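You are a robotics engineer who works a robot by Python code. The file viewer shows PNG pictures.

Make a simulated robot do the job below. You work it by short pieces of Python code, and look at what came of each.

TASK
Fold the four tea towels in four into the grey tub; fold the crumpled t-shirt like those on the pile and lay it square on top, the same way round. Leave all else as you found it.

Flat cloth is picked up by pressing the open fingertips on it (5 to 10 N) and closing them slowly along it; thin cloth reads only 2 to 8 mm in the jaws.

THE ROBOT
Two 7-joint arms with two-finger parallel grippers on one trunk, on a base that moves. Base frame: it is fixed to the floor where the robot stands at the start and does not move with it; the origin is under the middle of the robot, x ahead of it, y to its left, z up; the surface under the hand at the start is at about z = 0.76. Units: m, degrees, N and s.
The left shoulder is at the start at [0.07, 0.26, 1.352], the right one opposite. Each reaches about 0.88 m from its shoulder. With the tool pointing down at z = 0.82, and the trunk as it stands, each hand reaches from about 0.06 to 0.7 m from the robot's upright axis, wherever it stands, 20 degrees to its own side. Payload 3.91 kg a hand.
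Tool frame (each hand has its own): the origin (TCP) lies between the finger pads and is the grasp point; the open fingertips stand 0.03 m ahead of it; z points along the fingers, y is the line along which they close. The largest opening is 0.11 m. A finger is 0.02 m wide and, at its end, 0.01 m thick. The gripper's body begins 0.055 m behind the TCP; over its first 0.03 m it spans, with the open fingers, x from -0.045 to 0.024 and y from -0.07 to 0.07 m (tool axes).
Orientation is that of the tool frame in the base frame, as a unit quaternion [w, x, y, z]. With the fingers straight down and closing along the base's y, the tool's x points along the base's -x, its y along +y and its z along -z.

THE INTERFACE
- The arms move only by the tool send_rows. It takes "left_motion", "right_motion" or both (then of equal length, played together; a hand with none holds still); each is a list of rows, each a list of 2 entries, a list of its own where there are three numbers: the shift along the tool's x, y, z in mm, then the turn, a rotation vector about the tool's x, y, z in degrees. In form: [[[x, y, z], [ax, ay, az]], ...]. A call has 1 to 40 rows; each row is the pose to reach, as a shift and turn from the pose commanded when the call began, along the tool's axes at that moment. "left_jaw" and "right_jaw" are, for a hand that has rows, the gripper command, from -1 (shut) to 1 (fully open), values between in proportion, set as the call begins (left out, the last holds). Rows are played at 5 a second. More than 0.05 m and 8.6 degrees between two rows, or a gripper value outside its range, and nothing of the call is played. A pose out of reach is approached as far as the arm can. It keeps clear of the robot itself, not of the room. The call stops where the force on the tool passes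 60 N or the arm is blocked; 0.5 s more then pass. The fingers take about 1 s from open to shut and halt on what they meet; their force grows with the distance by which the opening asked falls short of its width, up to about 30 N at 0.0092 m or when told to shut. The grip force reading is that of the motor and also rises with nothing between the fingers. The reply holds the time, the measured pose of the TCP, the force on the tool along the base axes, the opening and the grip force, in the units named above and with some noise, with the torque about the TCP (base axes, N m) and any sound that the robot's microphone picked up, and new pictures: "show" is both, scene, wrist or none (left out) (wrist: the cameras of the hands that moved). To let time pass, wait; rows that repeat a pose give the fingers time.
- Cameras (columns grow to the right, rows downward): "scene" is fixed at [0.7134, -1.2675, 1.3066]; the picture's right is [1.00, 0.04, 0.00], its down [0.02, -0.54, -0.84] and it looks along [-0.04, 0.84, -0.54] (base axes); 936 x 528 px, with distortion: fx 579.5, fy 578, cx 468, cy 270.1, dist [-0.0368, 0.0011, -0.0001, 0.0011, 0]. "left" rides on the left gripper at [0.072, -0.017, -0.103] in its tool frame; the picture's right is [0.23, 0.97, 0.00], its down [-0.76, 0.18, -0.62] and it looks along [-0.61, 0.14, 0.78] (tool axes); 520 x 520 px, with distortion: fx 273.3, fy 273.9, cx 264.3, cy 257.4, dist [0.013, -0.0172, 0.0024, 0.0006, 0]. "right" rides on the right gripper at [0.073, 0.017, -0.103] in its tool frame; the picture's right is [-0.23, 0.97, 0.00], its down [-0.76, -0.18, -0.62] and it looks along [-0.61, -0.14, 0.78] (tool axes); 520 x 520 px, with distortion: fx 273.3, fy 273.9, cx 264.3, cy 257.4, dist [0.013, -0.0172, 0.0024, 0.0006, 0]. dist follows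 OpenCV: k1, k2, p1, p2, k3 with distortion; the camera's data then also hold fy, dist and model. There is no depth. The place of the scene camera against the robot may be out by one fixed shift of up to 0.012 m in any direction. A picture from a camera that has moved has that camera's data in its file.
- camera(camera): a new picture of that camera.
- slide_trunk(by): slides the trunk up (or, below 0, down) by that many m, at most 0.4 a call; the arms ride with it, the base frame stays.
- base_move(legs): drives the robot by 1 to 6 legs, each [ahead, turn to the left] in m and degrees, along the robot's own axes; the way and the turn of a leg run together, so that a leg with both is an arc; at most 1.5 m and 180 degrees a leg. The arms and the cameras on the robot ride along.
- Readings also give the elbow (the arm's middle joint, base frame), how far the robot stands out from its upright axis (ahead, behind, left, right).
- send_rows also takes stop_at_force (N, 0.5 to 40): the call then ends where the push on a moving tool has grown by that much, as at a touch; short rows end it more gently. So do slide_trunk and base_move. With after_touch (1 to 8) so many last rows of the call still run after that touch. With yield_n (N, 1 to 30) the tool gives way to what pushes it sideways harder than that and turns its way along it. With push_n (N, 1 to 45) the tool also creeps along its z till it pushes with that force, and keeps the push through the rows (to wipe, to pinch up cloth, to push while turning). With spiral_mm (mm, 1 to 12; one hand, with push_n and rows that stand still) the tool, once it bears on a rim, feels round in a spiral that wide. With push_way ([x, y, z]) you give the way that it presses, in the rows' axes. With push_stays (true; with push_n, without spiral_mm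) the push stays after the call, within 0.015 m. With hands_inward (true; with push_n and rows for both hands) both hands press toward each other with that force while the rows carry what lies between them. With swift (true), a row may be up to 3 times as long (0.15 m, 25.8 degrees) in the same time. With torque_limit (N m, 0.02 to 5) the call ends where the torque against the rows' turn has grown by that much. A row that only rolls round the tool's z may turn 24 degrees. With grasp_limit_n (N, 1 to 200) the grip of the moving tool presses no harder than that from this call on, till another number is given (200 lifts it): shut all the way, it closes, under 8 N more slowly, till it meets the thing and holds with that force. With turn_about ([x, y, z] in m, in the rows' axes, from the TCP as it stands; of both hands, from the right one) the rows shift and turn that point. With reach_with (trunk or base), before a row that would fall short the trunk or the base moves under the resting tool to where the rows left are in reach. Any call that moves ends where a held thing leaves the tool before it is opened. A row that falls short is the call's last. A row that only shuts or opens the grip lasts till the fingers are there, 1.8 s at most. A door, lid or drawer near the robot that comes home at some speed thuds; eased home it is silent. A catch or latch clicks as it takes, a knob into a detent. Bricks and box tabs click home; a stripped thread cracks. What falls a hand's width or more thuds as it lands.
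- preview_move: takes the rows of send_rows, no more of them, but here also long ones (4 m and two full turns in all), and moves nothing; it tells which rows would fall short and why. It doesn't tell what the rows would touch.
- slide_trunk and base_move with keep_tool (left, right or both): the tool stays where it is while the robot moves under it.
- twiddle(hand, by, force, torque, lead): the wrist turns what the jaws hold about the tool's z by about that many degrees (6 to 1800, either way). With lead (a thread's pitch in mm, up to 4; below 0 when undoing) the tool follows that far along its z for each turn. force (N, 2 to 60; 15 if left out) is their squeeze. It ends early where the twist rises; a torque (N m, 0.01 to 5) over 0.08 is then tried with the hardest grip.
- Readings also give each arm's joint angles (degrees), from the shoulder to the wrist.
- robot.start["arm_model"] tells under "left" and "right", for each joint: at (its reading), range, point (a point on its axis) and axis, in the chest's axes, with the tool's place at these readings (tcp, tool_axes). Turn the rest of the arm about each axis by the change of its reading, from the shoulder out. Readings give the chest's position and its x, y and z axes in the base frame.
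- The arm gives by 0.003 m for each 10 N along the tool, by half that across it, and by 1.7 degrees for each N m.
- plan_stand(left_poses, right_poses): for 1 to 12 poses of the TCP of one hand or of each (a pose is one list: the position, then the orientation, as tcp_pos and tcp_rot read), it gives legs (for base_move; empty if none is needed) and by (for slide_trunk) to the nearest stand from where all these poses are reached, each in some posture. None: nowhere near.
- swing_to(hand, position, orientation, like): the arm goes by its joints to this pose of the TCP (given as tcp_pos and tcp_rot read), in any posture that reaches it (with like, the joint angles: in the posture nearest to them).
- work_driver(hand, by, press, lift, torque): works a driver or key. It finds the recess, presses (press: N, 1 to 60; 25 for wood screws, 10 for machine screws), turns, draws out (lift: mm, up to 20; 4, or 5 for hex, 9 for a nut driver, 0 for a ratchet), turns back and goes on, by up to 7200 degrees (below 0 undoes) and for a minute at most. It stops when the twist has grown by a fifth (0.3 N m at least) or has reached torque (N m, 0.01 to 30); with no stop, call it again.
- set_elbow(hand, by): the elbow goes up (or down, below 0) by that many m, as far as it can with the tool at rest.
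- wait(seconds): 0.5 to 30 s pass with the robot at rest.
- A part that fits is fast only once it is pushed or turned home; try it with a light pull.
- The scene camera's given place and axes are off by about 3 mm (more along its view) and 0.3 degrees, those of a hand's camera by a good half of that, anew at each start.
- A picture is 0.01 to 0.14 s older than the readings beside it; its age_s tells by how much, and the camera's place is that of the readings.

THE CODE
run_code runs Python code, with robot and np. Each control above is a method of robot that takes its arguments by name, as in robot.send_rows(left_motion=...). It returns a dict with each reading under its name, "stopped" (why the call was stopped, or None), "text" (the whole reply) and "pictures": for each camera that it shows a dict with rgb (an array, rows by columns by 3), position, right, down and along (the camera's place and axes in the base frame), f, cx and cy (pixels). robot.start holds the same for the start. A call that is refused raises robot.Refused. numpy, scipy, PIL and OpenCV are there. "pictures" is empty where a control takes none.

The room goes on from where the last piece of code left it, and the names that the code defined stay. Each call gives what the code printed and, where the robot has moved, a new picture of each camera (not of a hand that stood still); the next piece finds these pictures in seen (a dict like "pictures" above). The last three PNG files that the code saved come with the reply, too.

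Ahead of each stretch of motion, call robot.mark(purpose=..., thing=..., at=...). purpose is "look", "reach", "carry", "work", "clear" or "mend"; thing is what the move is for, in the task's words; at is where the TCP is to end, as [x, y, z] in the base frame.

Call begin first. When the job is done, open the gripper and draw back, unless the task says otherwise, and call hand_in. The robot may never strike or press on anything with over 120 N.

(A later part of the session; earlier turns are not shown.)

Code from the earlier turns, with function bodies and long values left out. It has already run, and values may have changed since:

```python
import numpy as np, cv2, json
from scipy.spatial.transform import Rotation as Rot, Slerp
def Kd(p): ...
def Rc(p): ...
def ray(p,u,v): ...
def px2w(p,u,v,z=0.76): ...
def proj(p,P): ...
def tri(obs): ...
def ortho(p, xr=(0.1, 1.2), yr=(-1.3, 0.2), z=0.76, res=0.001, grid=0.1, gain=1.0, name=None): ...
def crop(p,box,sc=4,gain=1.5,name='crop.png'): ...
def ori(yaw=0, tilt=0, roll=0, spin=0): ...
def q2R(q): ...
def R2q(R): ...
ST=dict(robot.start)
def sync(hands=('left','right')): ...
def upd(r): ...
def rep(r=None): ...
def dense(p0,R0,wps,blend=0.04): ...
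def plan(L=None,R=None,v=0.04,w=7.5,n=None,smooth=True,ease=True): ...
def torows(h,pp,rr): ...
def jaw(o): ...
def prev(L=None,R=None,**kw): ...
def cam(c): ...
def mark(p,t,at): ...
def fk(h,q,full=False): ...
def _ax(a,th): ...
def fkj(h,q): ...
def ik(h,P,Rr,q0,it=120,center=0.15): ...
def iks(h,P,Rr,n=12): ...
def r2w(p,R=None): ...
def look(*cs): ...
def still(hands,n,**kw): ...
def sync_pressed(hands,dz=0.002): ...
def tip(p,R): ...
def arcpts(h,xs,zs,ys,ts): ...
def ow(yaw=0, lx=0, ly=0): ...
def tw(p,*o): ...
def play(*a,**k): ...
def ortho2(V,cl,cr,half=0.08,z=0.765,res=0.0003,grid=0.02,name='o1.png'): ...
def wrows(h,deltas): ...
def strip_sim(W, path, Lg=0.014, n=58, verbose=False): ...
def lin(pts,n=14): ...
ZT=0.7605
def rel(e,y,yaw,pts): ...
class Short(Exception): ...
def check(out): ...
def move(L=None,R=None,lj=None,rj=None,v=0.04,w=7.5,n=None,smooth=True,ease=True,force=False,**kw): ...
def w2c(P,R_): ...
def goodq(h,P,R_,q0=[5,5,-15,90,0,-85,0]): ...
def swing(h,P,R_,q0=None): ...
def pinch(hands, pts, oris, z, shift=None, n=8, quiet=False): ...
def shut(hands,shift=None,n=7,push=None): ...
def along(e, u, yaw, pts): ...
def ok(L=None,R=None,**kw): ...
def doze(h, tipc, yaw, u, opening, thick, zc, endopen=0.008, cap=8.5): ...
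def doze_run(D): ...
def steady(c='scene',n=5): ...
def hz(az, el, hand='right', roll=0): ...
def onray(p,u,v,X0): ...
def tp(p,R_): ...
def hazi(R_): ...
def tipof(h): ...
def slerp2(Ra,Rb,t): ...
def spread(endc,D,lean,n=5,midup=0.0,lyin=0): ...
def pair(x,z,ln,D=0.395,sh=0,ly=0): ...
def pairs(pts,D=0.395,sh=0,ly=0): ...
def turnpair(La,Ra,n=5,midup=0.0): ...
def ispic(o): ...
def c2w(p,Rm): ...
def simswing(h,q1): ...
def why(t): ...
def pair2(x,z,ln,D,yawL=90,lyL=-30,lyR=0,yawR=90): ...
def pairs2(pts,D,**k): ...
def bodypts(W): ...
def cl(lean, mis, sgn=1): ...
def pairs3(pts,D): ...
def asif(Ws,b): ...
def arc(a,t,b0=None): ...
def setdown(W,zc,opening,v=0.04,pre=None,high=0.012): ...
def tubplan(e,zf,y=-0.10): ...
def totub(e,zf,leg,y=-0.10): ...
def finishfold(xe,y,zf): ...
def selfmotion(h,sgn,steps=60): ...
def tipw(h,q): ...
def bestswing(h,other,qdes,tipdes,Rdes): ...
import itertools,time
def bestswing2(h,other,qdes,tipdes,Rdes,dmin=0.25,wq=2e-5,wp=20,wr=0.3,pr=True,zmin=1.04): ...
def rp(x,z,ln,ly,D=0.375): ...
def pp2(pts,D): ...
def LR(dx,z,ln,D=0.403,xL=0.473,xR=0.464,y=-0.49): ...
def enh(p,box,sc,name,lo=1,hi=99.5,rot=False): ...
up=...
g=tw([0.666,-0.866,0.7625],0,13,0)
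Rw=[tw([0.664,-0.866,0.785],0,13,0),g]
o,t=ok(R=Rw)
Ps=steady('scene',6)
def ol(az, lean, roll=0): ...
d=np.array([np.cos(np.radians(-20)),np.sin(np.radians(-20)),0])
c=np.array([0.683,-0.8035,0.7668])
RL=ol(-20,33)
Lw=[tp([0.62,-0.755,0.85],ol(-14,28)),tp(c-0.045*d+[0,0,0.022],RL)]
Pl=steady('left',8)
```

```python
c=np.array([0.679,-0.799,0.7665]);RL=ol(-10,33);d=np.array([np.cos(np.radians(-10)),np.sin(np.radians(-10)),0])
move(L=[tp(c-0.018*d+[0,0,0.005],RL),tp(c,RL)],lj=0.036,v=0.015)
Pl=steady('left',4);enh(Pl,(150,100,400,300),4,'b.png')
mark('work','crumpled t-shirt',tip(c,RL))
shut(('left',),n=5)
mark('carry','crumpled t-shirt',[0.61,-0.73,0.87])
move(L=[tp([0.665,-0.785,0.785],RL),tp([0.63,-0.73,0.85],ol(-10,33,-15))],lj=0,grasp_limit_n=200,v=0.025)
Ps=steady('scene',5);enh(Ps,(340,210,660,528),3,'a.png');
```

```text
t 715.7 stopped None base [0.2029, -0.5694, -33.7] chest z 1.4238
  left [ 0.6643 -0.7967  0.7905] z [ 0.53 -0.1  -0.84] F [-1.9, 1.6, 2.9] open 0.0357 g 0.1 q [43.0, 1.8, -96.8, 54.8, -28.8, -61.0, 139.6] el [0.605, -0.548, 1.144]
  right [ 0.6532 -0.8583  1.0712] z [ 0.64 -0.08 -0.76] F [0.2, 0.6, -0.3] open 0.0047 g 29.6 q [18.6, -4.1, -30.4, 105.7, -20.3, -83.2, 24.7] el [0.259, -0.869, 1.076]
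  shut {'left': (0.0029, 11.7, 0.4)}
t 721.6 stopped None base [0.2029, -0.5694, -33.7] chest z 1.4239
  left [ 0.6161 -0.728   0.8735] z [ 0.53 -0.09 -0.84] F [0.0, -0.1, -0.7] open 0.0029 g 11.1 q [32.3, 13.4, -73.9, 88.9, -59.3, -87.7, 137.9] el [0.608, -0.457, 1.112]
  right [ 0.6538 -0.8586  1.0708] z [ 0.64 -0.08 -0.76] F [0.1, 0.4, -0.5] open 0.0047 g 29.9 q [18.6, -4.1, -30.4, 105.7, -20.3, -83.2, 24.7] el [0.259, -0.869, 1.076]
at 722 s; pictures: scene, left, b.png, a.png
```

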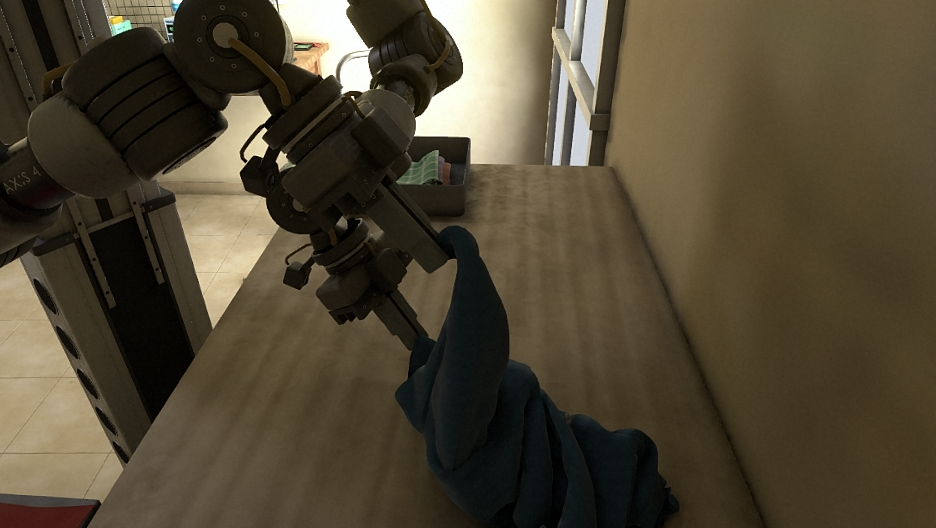

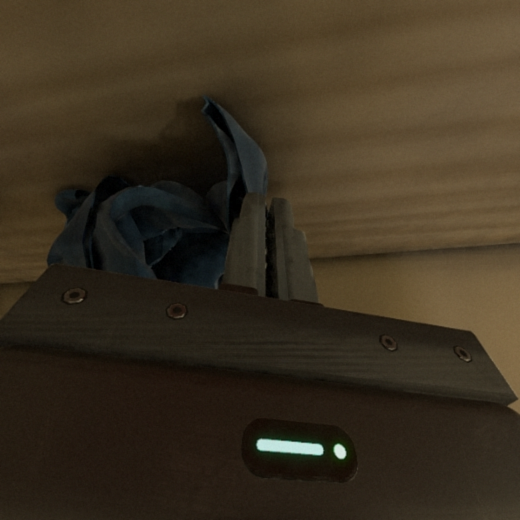

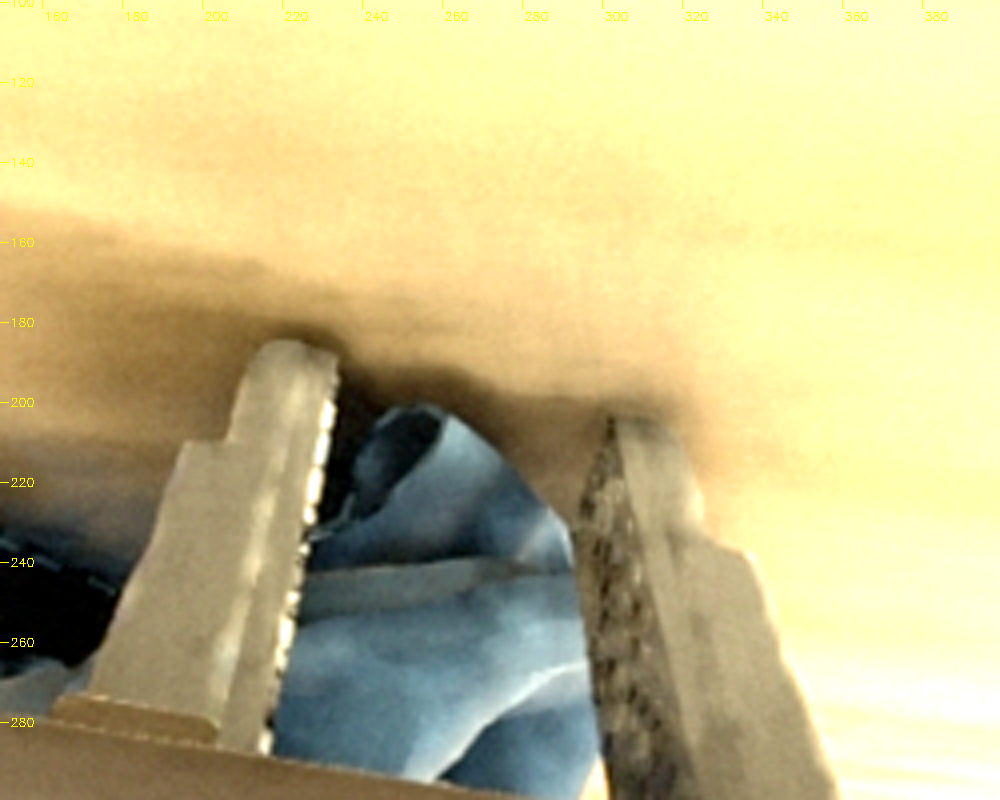

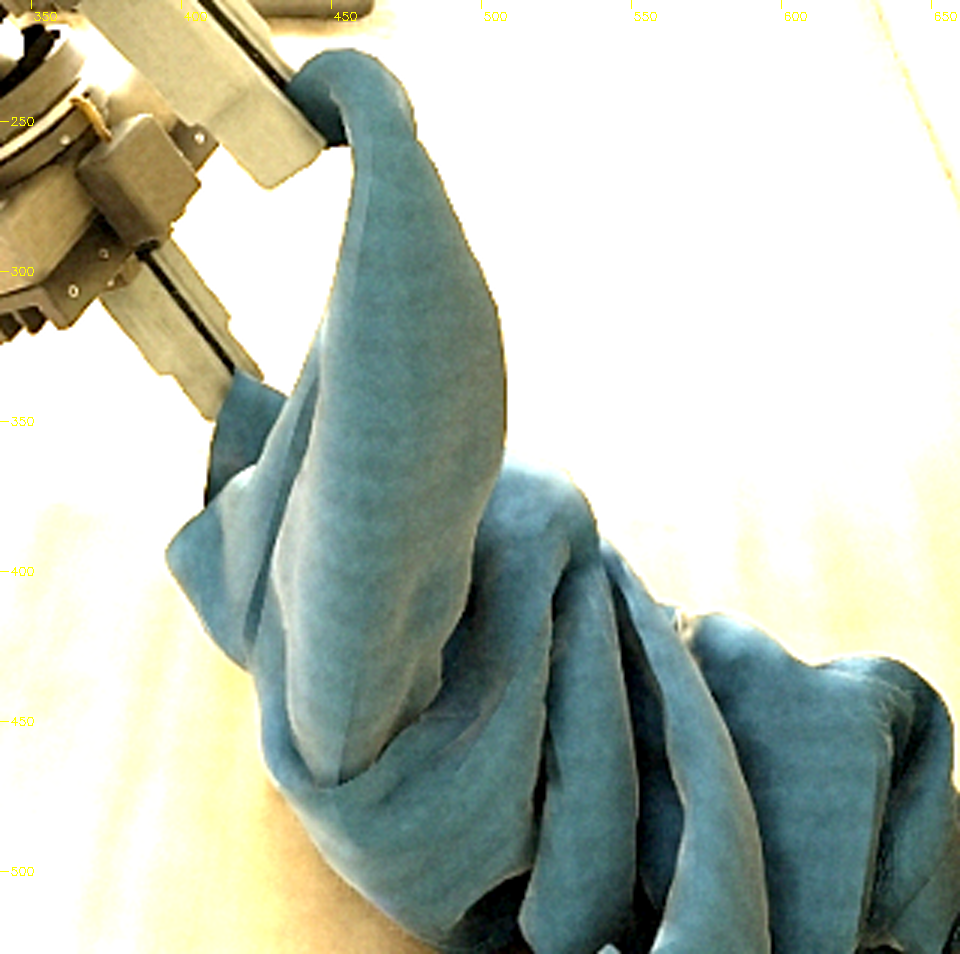

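```python
def bw(X,Y,z,b=None):
    b=b or ST['robot x, y, heading'];return Rot.from_euler('z',b[2],degrees=True).apply([X,Y,0])+[b[0],b[1],z]
def wb(P,b=None):
    b=b or ST['robot x, y, heading'];return Rot.from_euler('z',-b[2],degrees=True).apply(np.array(P)-[b[0],b[1],0])
def bpose(X,Y,z,az,lean,roll):
    return tp(bw(X,Y,z),ol(ST['robot x, y, heading'][2]+az,lean,roll))
def bpair(X,z,lean,D,Yc=0,inw=10,roll=90):
    return bpose(X,Yc+D/2,z,-inw,lean,-roll),bpose(X,Yc-D/2,z,inw,lean,roll)
print(wb(tipof('left')),wb(tipof('right')))
W=[bpair(0.56,1.10,55,0.24,0.04,5,40),bpair(0.58,1.3,78,0.30,0.02,8,75),bpair(0.60,1.58,100,0.38,0,10,90)]
Lw=[bpose(0.50,0.14,0.98,5,45,-30)]+[w[0] for w in W[1:]];Rw=[w[1] for w in W]
print(why(ok(L=Lw,R=Rw)[1]))
Wd=[bpair(0.62,1.5,95,0.46),bpair(0.52,1.25,75,0.46),bpair(0.45,1.0,45,0.46),bpair(0.36,0.8,20,0.46)]
print(why(ok(L=Lw+[w[0] for w in Wd],R=Rw+[w[1] for w in Wd])[1]))
for q,el in selfmotion('left',-1,30)[::4]: print(q.round(0),el.round(2))
```

```text
[0.44443562 0.10336222 0.85      ] [0.54984356 0.01740196 1.05      ]
every row is in reach
left hand would fall short: row 26, 27, 28, 29, 30, 31, 32, 33, 34, 35, 36, 37, 38, 39, 40 (row 26: the arm would meet the robot's body | right hand would fall short: row 26, 27, 28, 29, 30, 31, 32, 3
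[ 32.  14. -74.  90. -56. -88. 134.] [ 0.27  0.32 -0.31]
[ 31.  16. -75.  92. -41. -88. 121.] [ 0.27  0.33 -0.32]
[ 30.  17. -78.  93. -26. -89. 109.] [ 0.26  0.34 -0.32]
[ 30.  18. -81.  94. -10. -89.  97.] [ 0.26  0.35 -0.32]
[ 30.  18. -84.  94.   5. -89.  84.] [ 0.26  0.35 -0.32]
[ 30.  17. -88.  93.  21. -89.  72.] [ 0.25  0.34 -0.32]
[ 30.  16. -91.  92.  36. -89.  60.] [ 0.25  0.34 -0.32]
[ 29.  14. -92.  90.  51. -88.  47.] [ 0.25  0.32 -0.33]
at 726 s; pictures: scene
```

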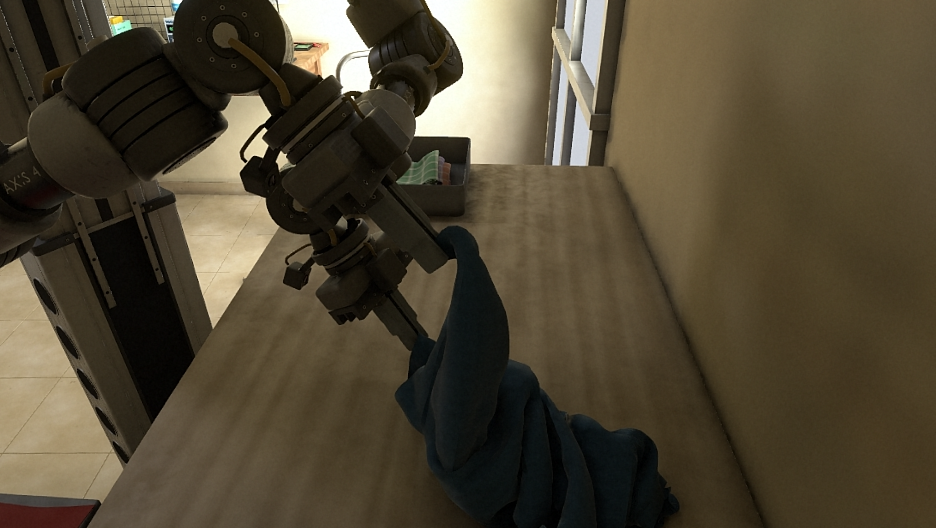

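```python
import re
def rows_short(t): return ' ; '.join(m[:70] for m in re.findall(r'(\w+ hand would fall short: row \d+)',t))+' '+' ; '.join(re.findall(r'\(row \d+: ([^;]*)',t)) if 'every row' not in t else 'OK'
for X1,l1,l2,l3,inw in [(0.60,70,92,110,0),(0.64,70,92,110,0),(0.64,70,92,110,10),(0.68,65,88,105,0),(0.60,80,100,120,0)]:
    W=[bpair(X1,1.10,l1,0.28,0.03,inw,45),bpair(X1+0.02,1.3,l2,0.34,0.02,inw,80),bpair(X1+0.02,1.58,l3,0.40,0,inw,90)]
    Lw=[bpose(0.54,0.15,0.97,5,55,-30)]+[w[0] for w in W[1:]];Rw=[w[1] for w in W]
    Wd=[bpair(X1+0.02,1.4,l2+5,0.46,0,inw),bpair(X1-0.02,1.2,l1+8,0.46,0,inw),bpair(0.52,1.0,55,0.46,0,inw),bpair(0.42,0.8,25,0.46,0,inw)]
    print((X1,l1,l2,l3,inw),rows_short(ok(L=Lw,R=Rw)[1]),'|',rows_short(ok(L=Lw+[w[0] for w in Wd],R=Rw+[w[1] for w in Wd])[1]))
```

```text
(0.6, 70, 92, 110, 0) OK | left hand would fall short: row 35 ; right hand would fall short: row 35 joint 3 at its end (1 is at the shoulder) ; joint 3 at its end (1 is at the shoulder)
(0.64, 70, 92, 110, 0) OK | left hand would fall short: row 35 joint 3, 5 at its end (1 is at the shoulder)
(0.64, 70, 92, 110, 10) left hand would fall short: row 20 joint 3, 5 at its end (1 is at the shoulder) | left hand would fall short: row 17 joint 3, 5 at its end (1 is at the shoulder)
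(0.68, 65, 88, 105, 0) OK | OK
(0.6, 80, 100, 120, 0) OK | left hand would fall short: row 35 joint 3 at its end (1 is at the shoulder)
at 726 s; pictures: scene
```

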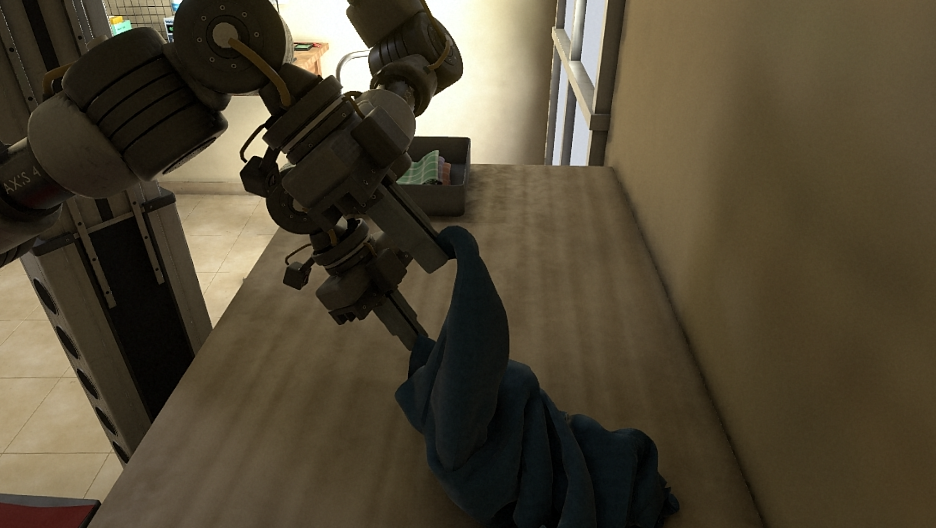

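```python
mark('carry','crumpled t-shirt',[0.88,-0.83,1.58])
r=upd(robot.base_move(legs=[[0,29]]));sync();print(r['stopped'],r['robot x, y, heading'],r['left_opening'],r['right_opening'])
X1,l1,l2,l3,inw=0.68,65,88,105,0
W=[bpair(X1,1.10,l1,0.26,0.02,inw,45),bpair(X1+0.02,1.3,l2,0.32,0.0,inw,80),bpair(X1+0.02,1.55,l3,0.38,0,inw,90)]
Lw=[bpose(0.54,0.15,0.97,5,55,-30)]+[w[0] for w in W[1:]];Rw=[w[1] for w in W]
move(L=Lw,R=Rw,v=0.04)
Ps=steady('scene',5);enh(Ps,(420,0,800,420),2,'a.png');
```

```text
None [0.1988, -0.567, -4.8] 0.0029 0.0046
t 733.7 stopped None base [0.1988, -0.567, -4.9] chest z 1.423
  left [ 0.8828 -0.4328  1.542 ] z [ 0.96 -0.08  0.26] F [1.8, -1.0, -0.4] open 0.0029 g 11.3 q [141.0, 14.9, -143.2, 114.1, -39.5, -73.2, 90.1] el [0.55, -0.257, 1.695]
  right [ 0.8515 -0.8113  1.5423] z [ 0.96 -0.08  0.26] F [0.1, 0.8, -0.8] open 0.0044 g 30.2 q [120.6, 35.4, -120.8, 114.6, 12.9, -75.9, 12.0] el [0.517, -1.054, 1.574]
at 734 s; pictures: scene, right, left, a.png
```

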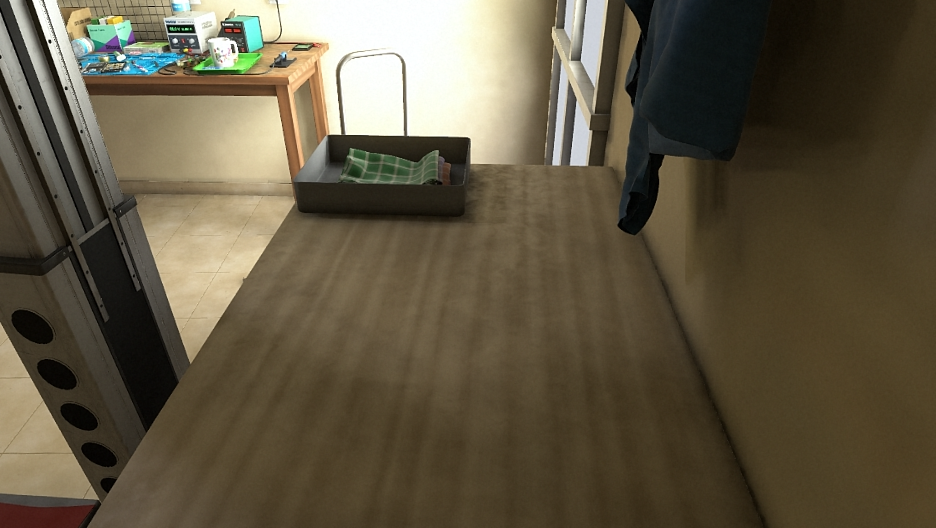

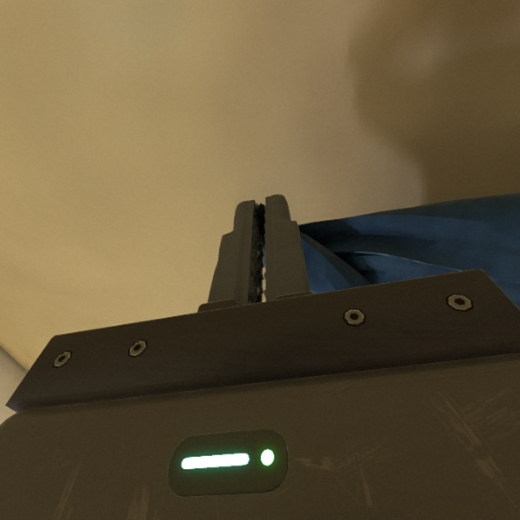

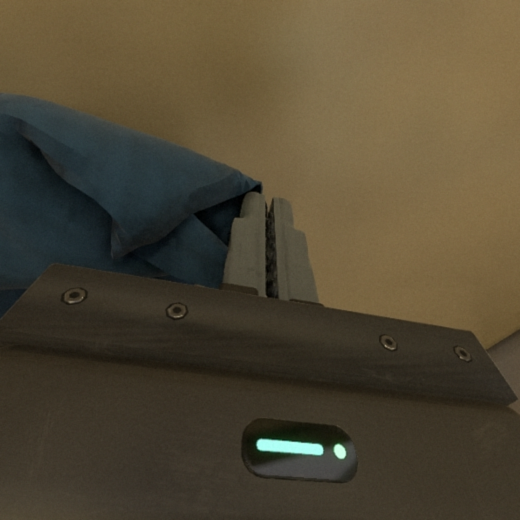

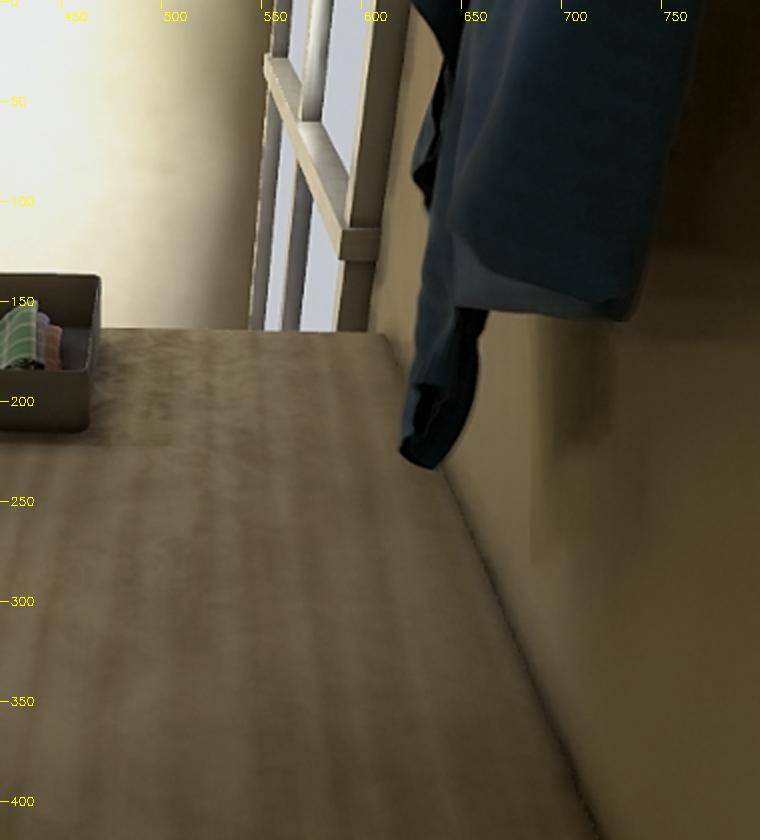

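```python
Pl=steady('left',10);Pr=steady('right',10);Ps=steady('scene',12)
enh(Pl,(0,80,300,330),4,'a.png');enh(Pr,(240,170,520,300),4,'b.png');enh(Ps,(590,0,790,250),4,'c.png',hi=97)
for uv in [(631,232),(733,159),(648,152)]:
    print(uv,[ (lambda r_:(np.array(Ps['position'])+r_*(x-Ps['position'][0])/r_[0]).round(3))(ray(Ps,*uv)) for x in (0.86,0.9,0.94)])
```

```text
(631, 232) [array([ 0.86 , -0.734,  1.012]), array([ 0.9  , -0.588,  0.932]), array([ 0.94 , -0.442,  0.852])]
(733, 159) [array([ 0.86 , -0.93 ,  1.173]), array([ 0.9  , -0.838,  1.137]), array([ 0.94 , -0.746,  1.1  ])]
(648, 152) [array([ 0.86 , -0.745,  1.105]), array([ 0.9  , -0.602,  1.05 ]), array([ 0.94 , -0.459,  0.995])]
at 736 s; pictures: a.png, b.png, c.png
```

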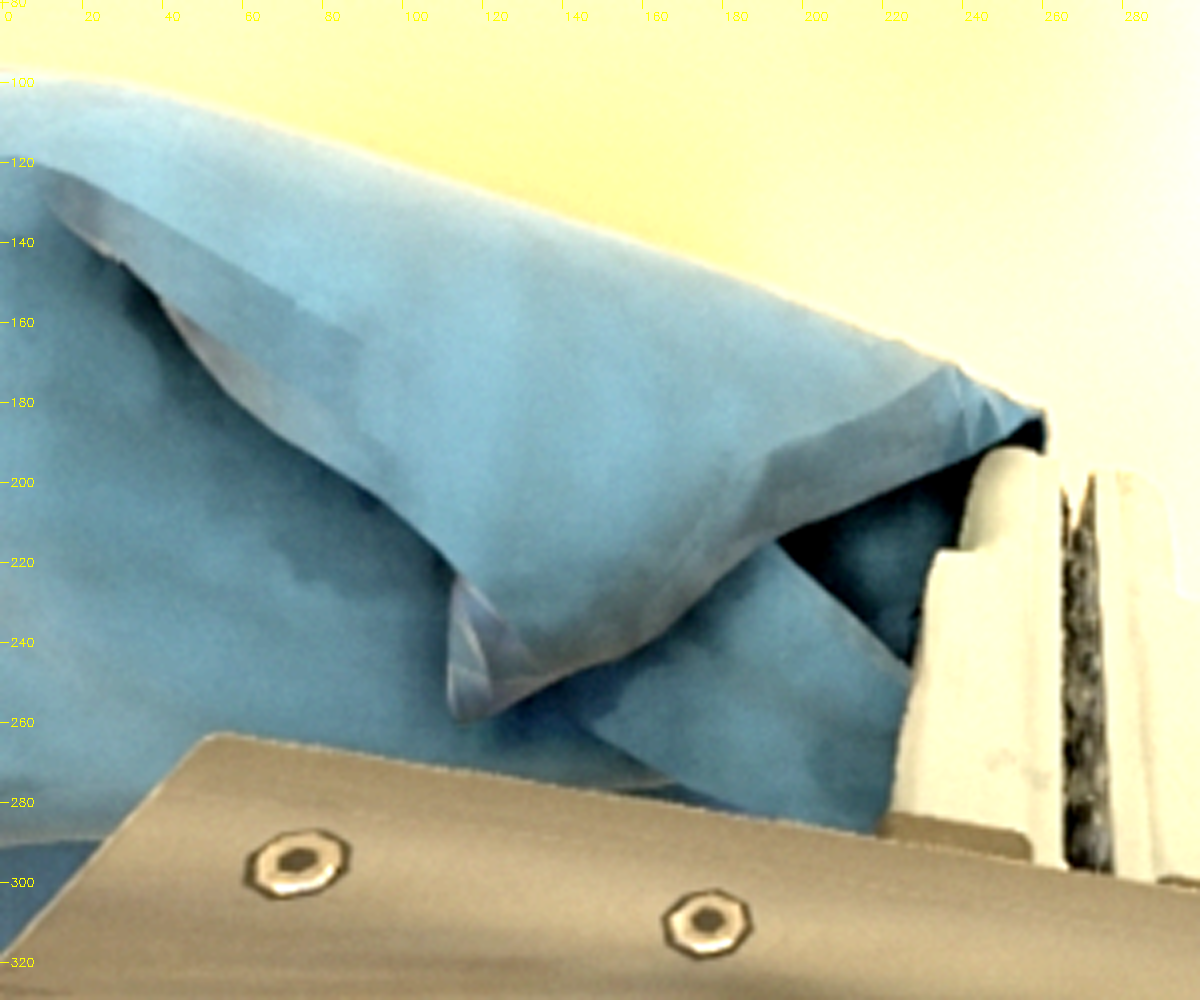

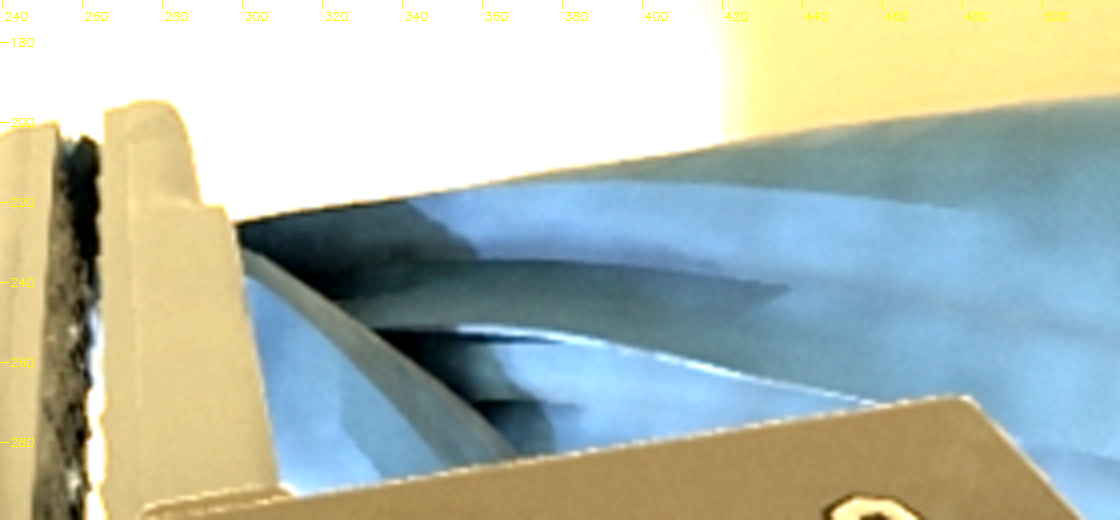

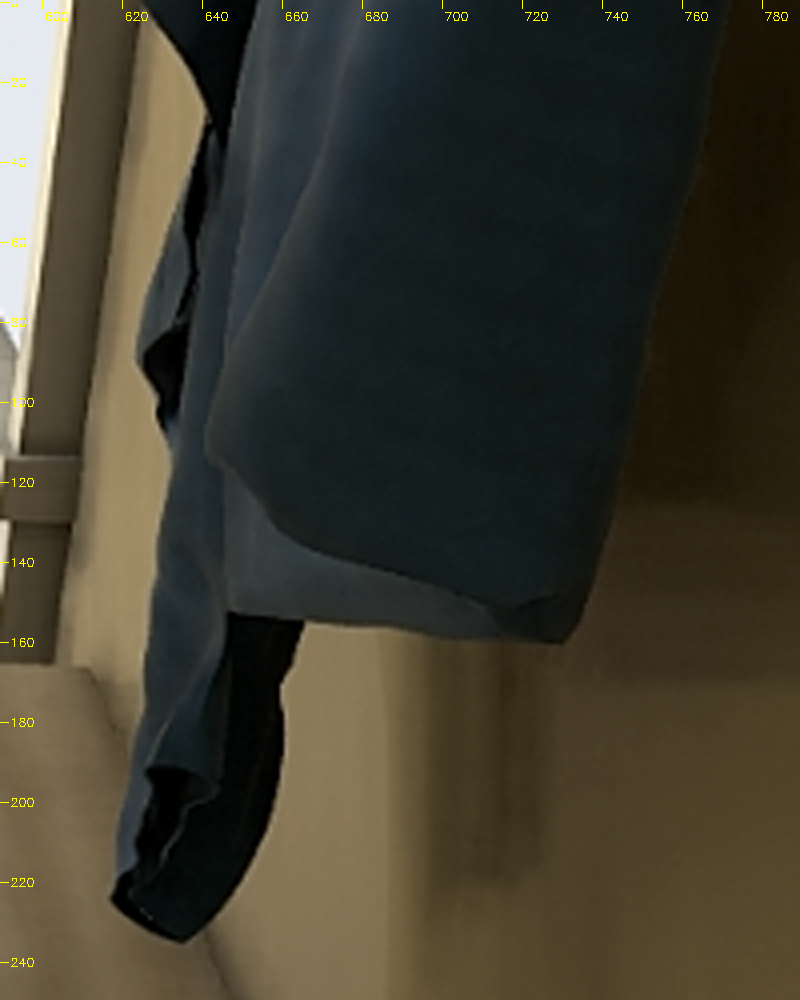

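```python
Lw=[tp([0.89,-0.385,1.46],ol(-8,85,-90))];Rw=[tp([0.88,-0.865,1.38],ol(-2,80,90))]
Ld=[tp([0.85,-0.385,1.3],ol(-8,78,-90)),tp([0.75,-0.385,1.1],ol(-8,60,-90)),tp([0.62,-0.385,0.85],ol(-8,30,-90))]
Rd=[tp([0.85,-0.865,1.22],ol(-2,74,90)),tp([0.75,-0.865,1.05],ol(-2,56,90)),tp([0.64,-0.865,0.83],ol(-2,30,90))]
print(rows_short(ok(L=Lw+Ld,R=Rw+Rd)[1]))
mark('carry','crumpled t-shirt',Rw[0][0])
move(L=Lw,R=Rw,v=0.025)
Pl=steady('left',6);Pr=steady('right',6);Ps=steady('scene',10);enh(Ps,(570,0,830,330),3,'c.png',hi=97)
enh(Pl,(0,0,300,330),3,'a.png');enh(Pr,(240,60,520,300),3,'b.png');
```

```text
OK
t 737.9 stopped None base [0.1988, -0.567, -4.9] chest z 1.4239
  left [ 0.8591 -0.3806  1.4623] z [ 0.99 -0.14 -0.09] F [1.5, -3.6, -0.7] open 0.0029 g 11.3 q [134.2, 37.9, -131.0, 123.2, -32.5, -59.1, 62.2] el [0.548, -0.122, 1.627]
  right [ 0.8498 -0.8615  1.3855] z [ 0.98 -0.03 -0.17] F [0.2, 3.8, 0.0] open 0.0044 g 29.5 q [94.4, 46.9, -88.7, 116.7, -34.7, -62.6, 30.9] el [0.506, -1.111, 1.446]
at 740 s; pictures: scene, right, left, c.png, a.png, b.png
```

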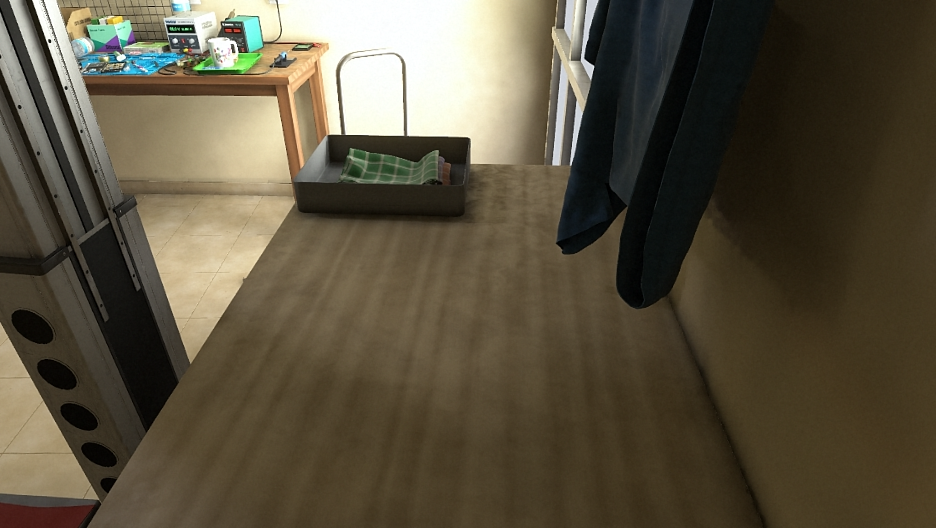

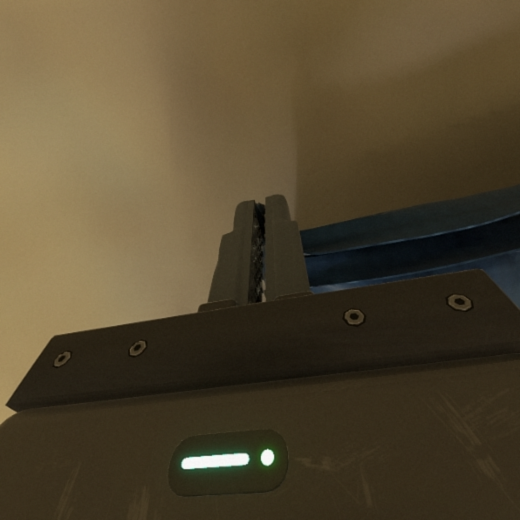

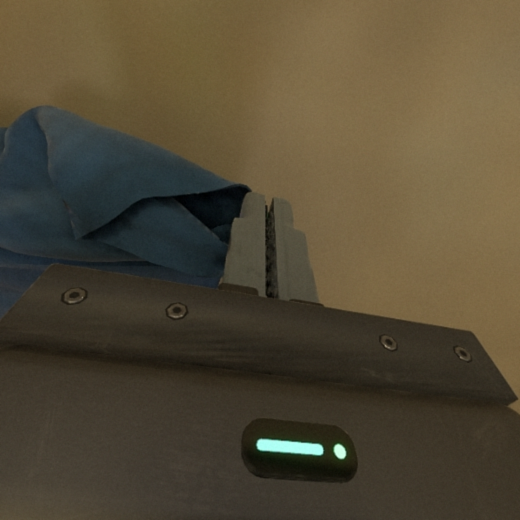

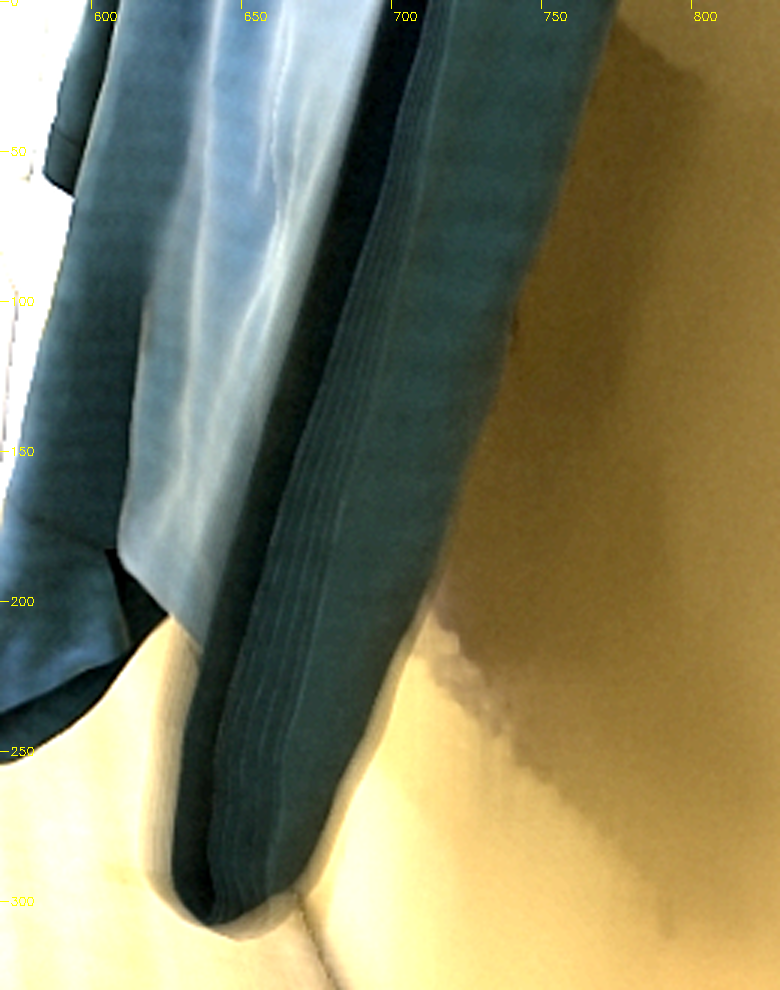

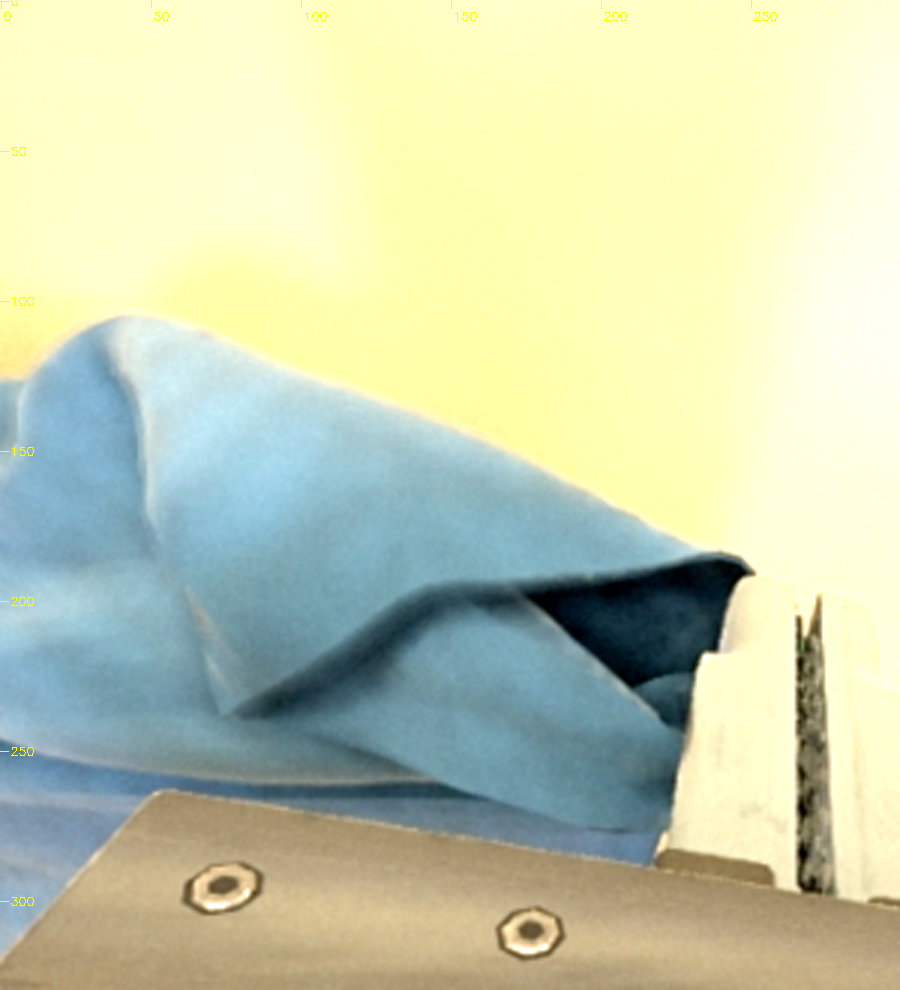

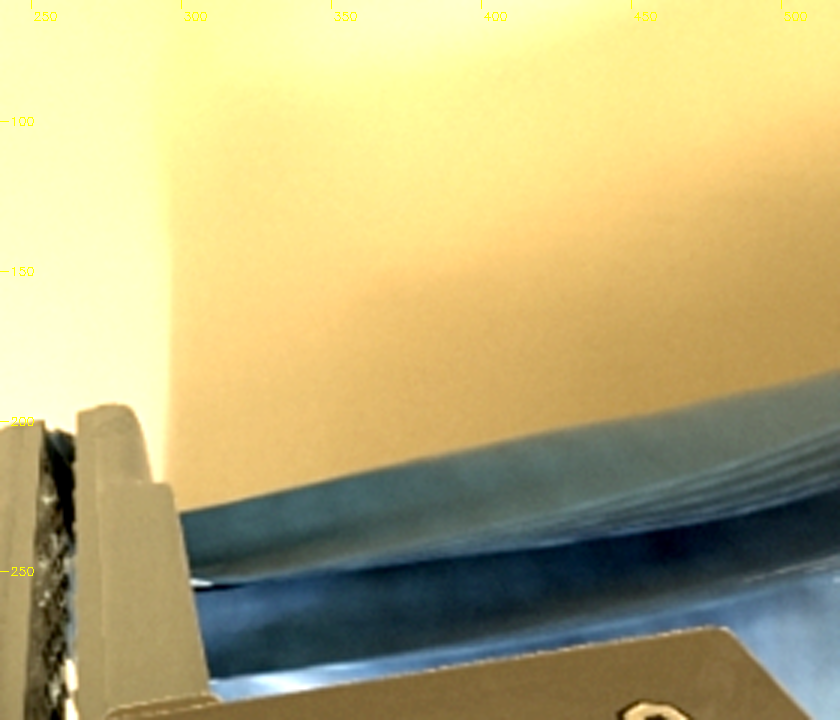

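```python
time.sleep(3)
Ps=steady('scene',12);enh(Ps,(540,0,720,280),4,'c.png',hi=90)
def onplane(p,u,v,x):
    r_=ray(p,u,v);return np.array(p['position'])+r_*(x-p['position'][0])/r_[0]
for uv in [(562,247),(610,185),(640,305),(587,60)]: print(uv,[onplane(Ps,*uv,x).round(3) for x in (0.84,0.87,0.9)])
print(proj(Ps,np.array([[0.88,y,z] for y in (-0.42,-0.5) for z in (1.05,1.15,1.25)])).round())
```

```text
(562, 247) [array([ 0.84 , -0.386,  0.788]), array([ 0.87 , -0.177,  0.665]), array([0.9  , 0.031, 0.542])]
(610, 185) [array([ 0.84 , -0.694,  1.047]), array([ 0.87 , -0.558,  0.986]), array([ 0.9  , -0.423,  0.925])]
(640, 305) [array([ 0.84 , -0.872,  1.019]), array([ 0.87 , -0.778,  0.951]), array([ 0.9  , -0.685,  0.883])]
(587, 60) [array([ 0.84 , -0.445,  1.12 ]), array([ 0.87 , -0.25 ,  1.076]), array([ 0.9  , -0.054,  1.032])]
[[607. 106.]
 [616.  34.]
 [626. -47.]
 [617. 124.]
 [627.  46.]
 [639. -42.]]
at 741 s; pictures: c.png
```

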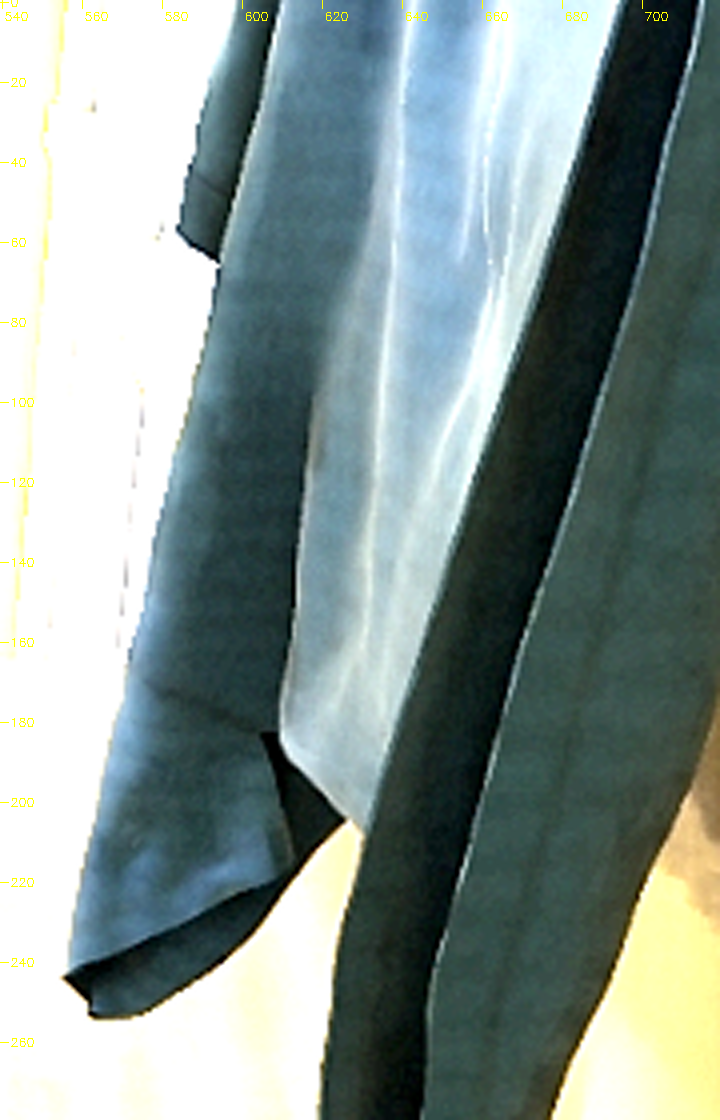

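```python
leg=(-0.60,4.9);b=arc(*leg);print(np.round(b,3))
def sp(x,z,ln,dx=0.0,dz=0.0,yR=-0.86,D=0.465,inw=4):
    return tp([x+dx,yR+D,z+dz],ol(-inw,ln,-90)),tp([x,yR,z],ol(inw*0,ln,90))
W=[sp(0.245,1.33,78,0,0.07),sp(0.235,1.15,65,0,0.065),sp(0.225,0.98,52,0.015,0.055),sp(0.22,0.86,45,0.05,0.02)]
print(rows_short(ok(L=asif([w[0] for w in W],b),R=asif([w[1] for w in W],b))[1]))
print([wb(tipof(h)).round(3) for h in('left','right')])
```

```text
[-0.4   -0.541  0.   ]
OK
[array([0.673, 0.24 , 1.46 ]), array([ 0.704, -0.239,  1.38 ])]
at 741 s; pictures: scene
```

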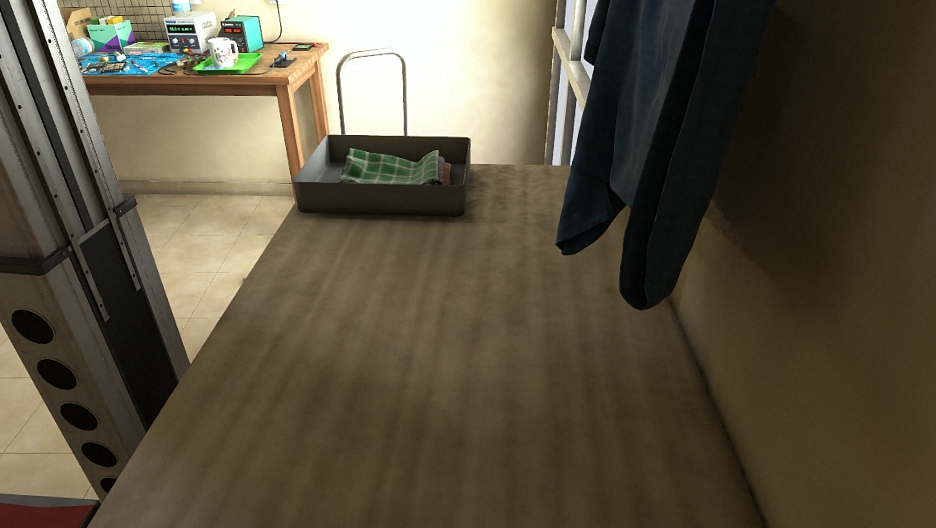

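```python
mark('carry','crumpled t-shirt',[0.275,-0.78,1.385])
r=upd(robot.base_move(legs=[list(leg)]));sync();print(r['stopped'],r['robot x, y, heading'],tipof('left'),tipof('right'),r['left_contact_force'],r['right_contact_force'],r['stands out'])
Ps=steady('scene',3);enh(Ps,(0,0,380,400),3,'c.png',hi=97);
```

```text
None [-0.3988, -0.5397, 0.1] [ 0.27314103 -0.30064679  1.45869218] [ 0.30479901 -0.77774301  1.37909781] [1.8, -3.5, -0.6] [0.0, 3.8, -0.1] [0.71, 0.28, 0.56, 0.58]
at 745 s; pictures: scene, right, left, c.png
```

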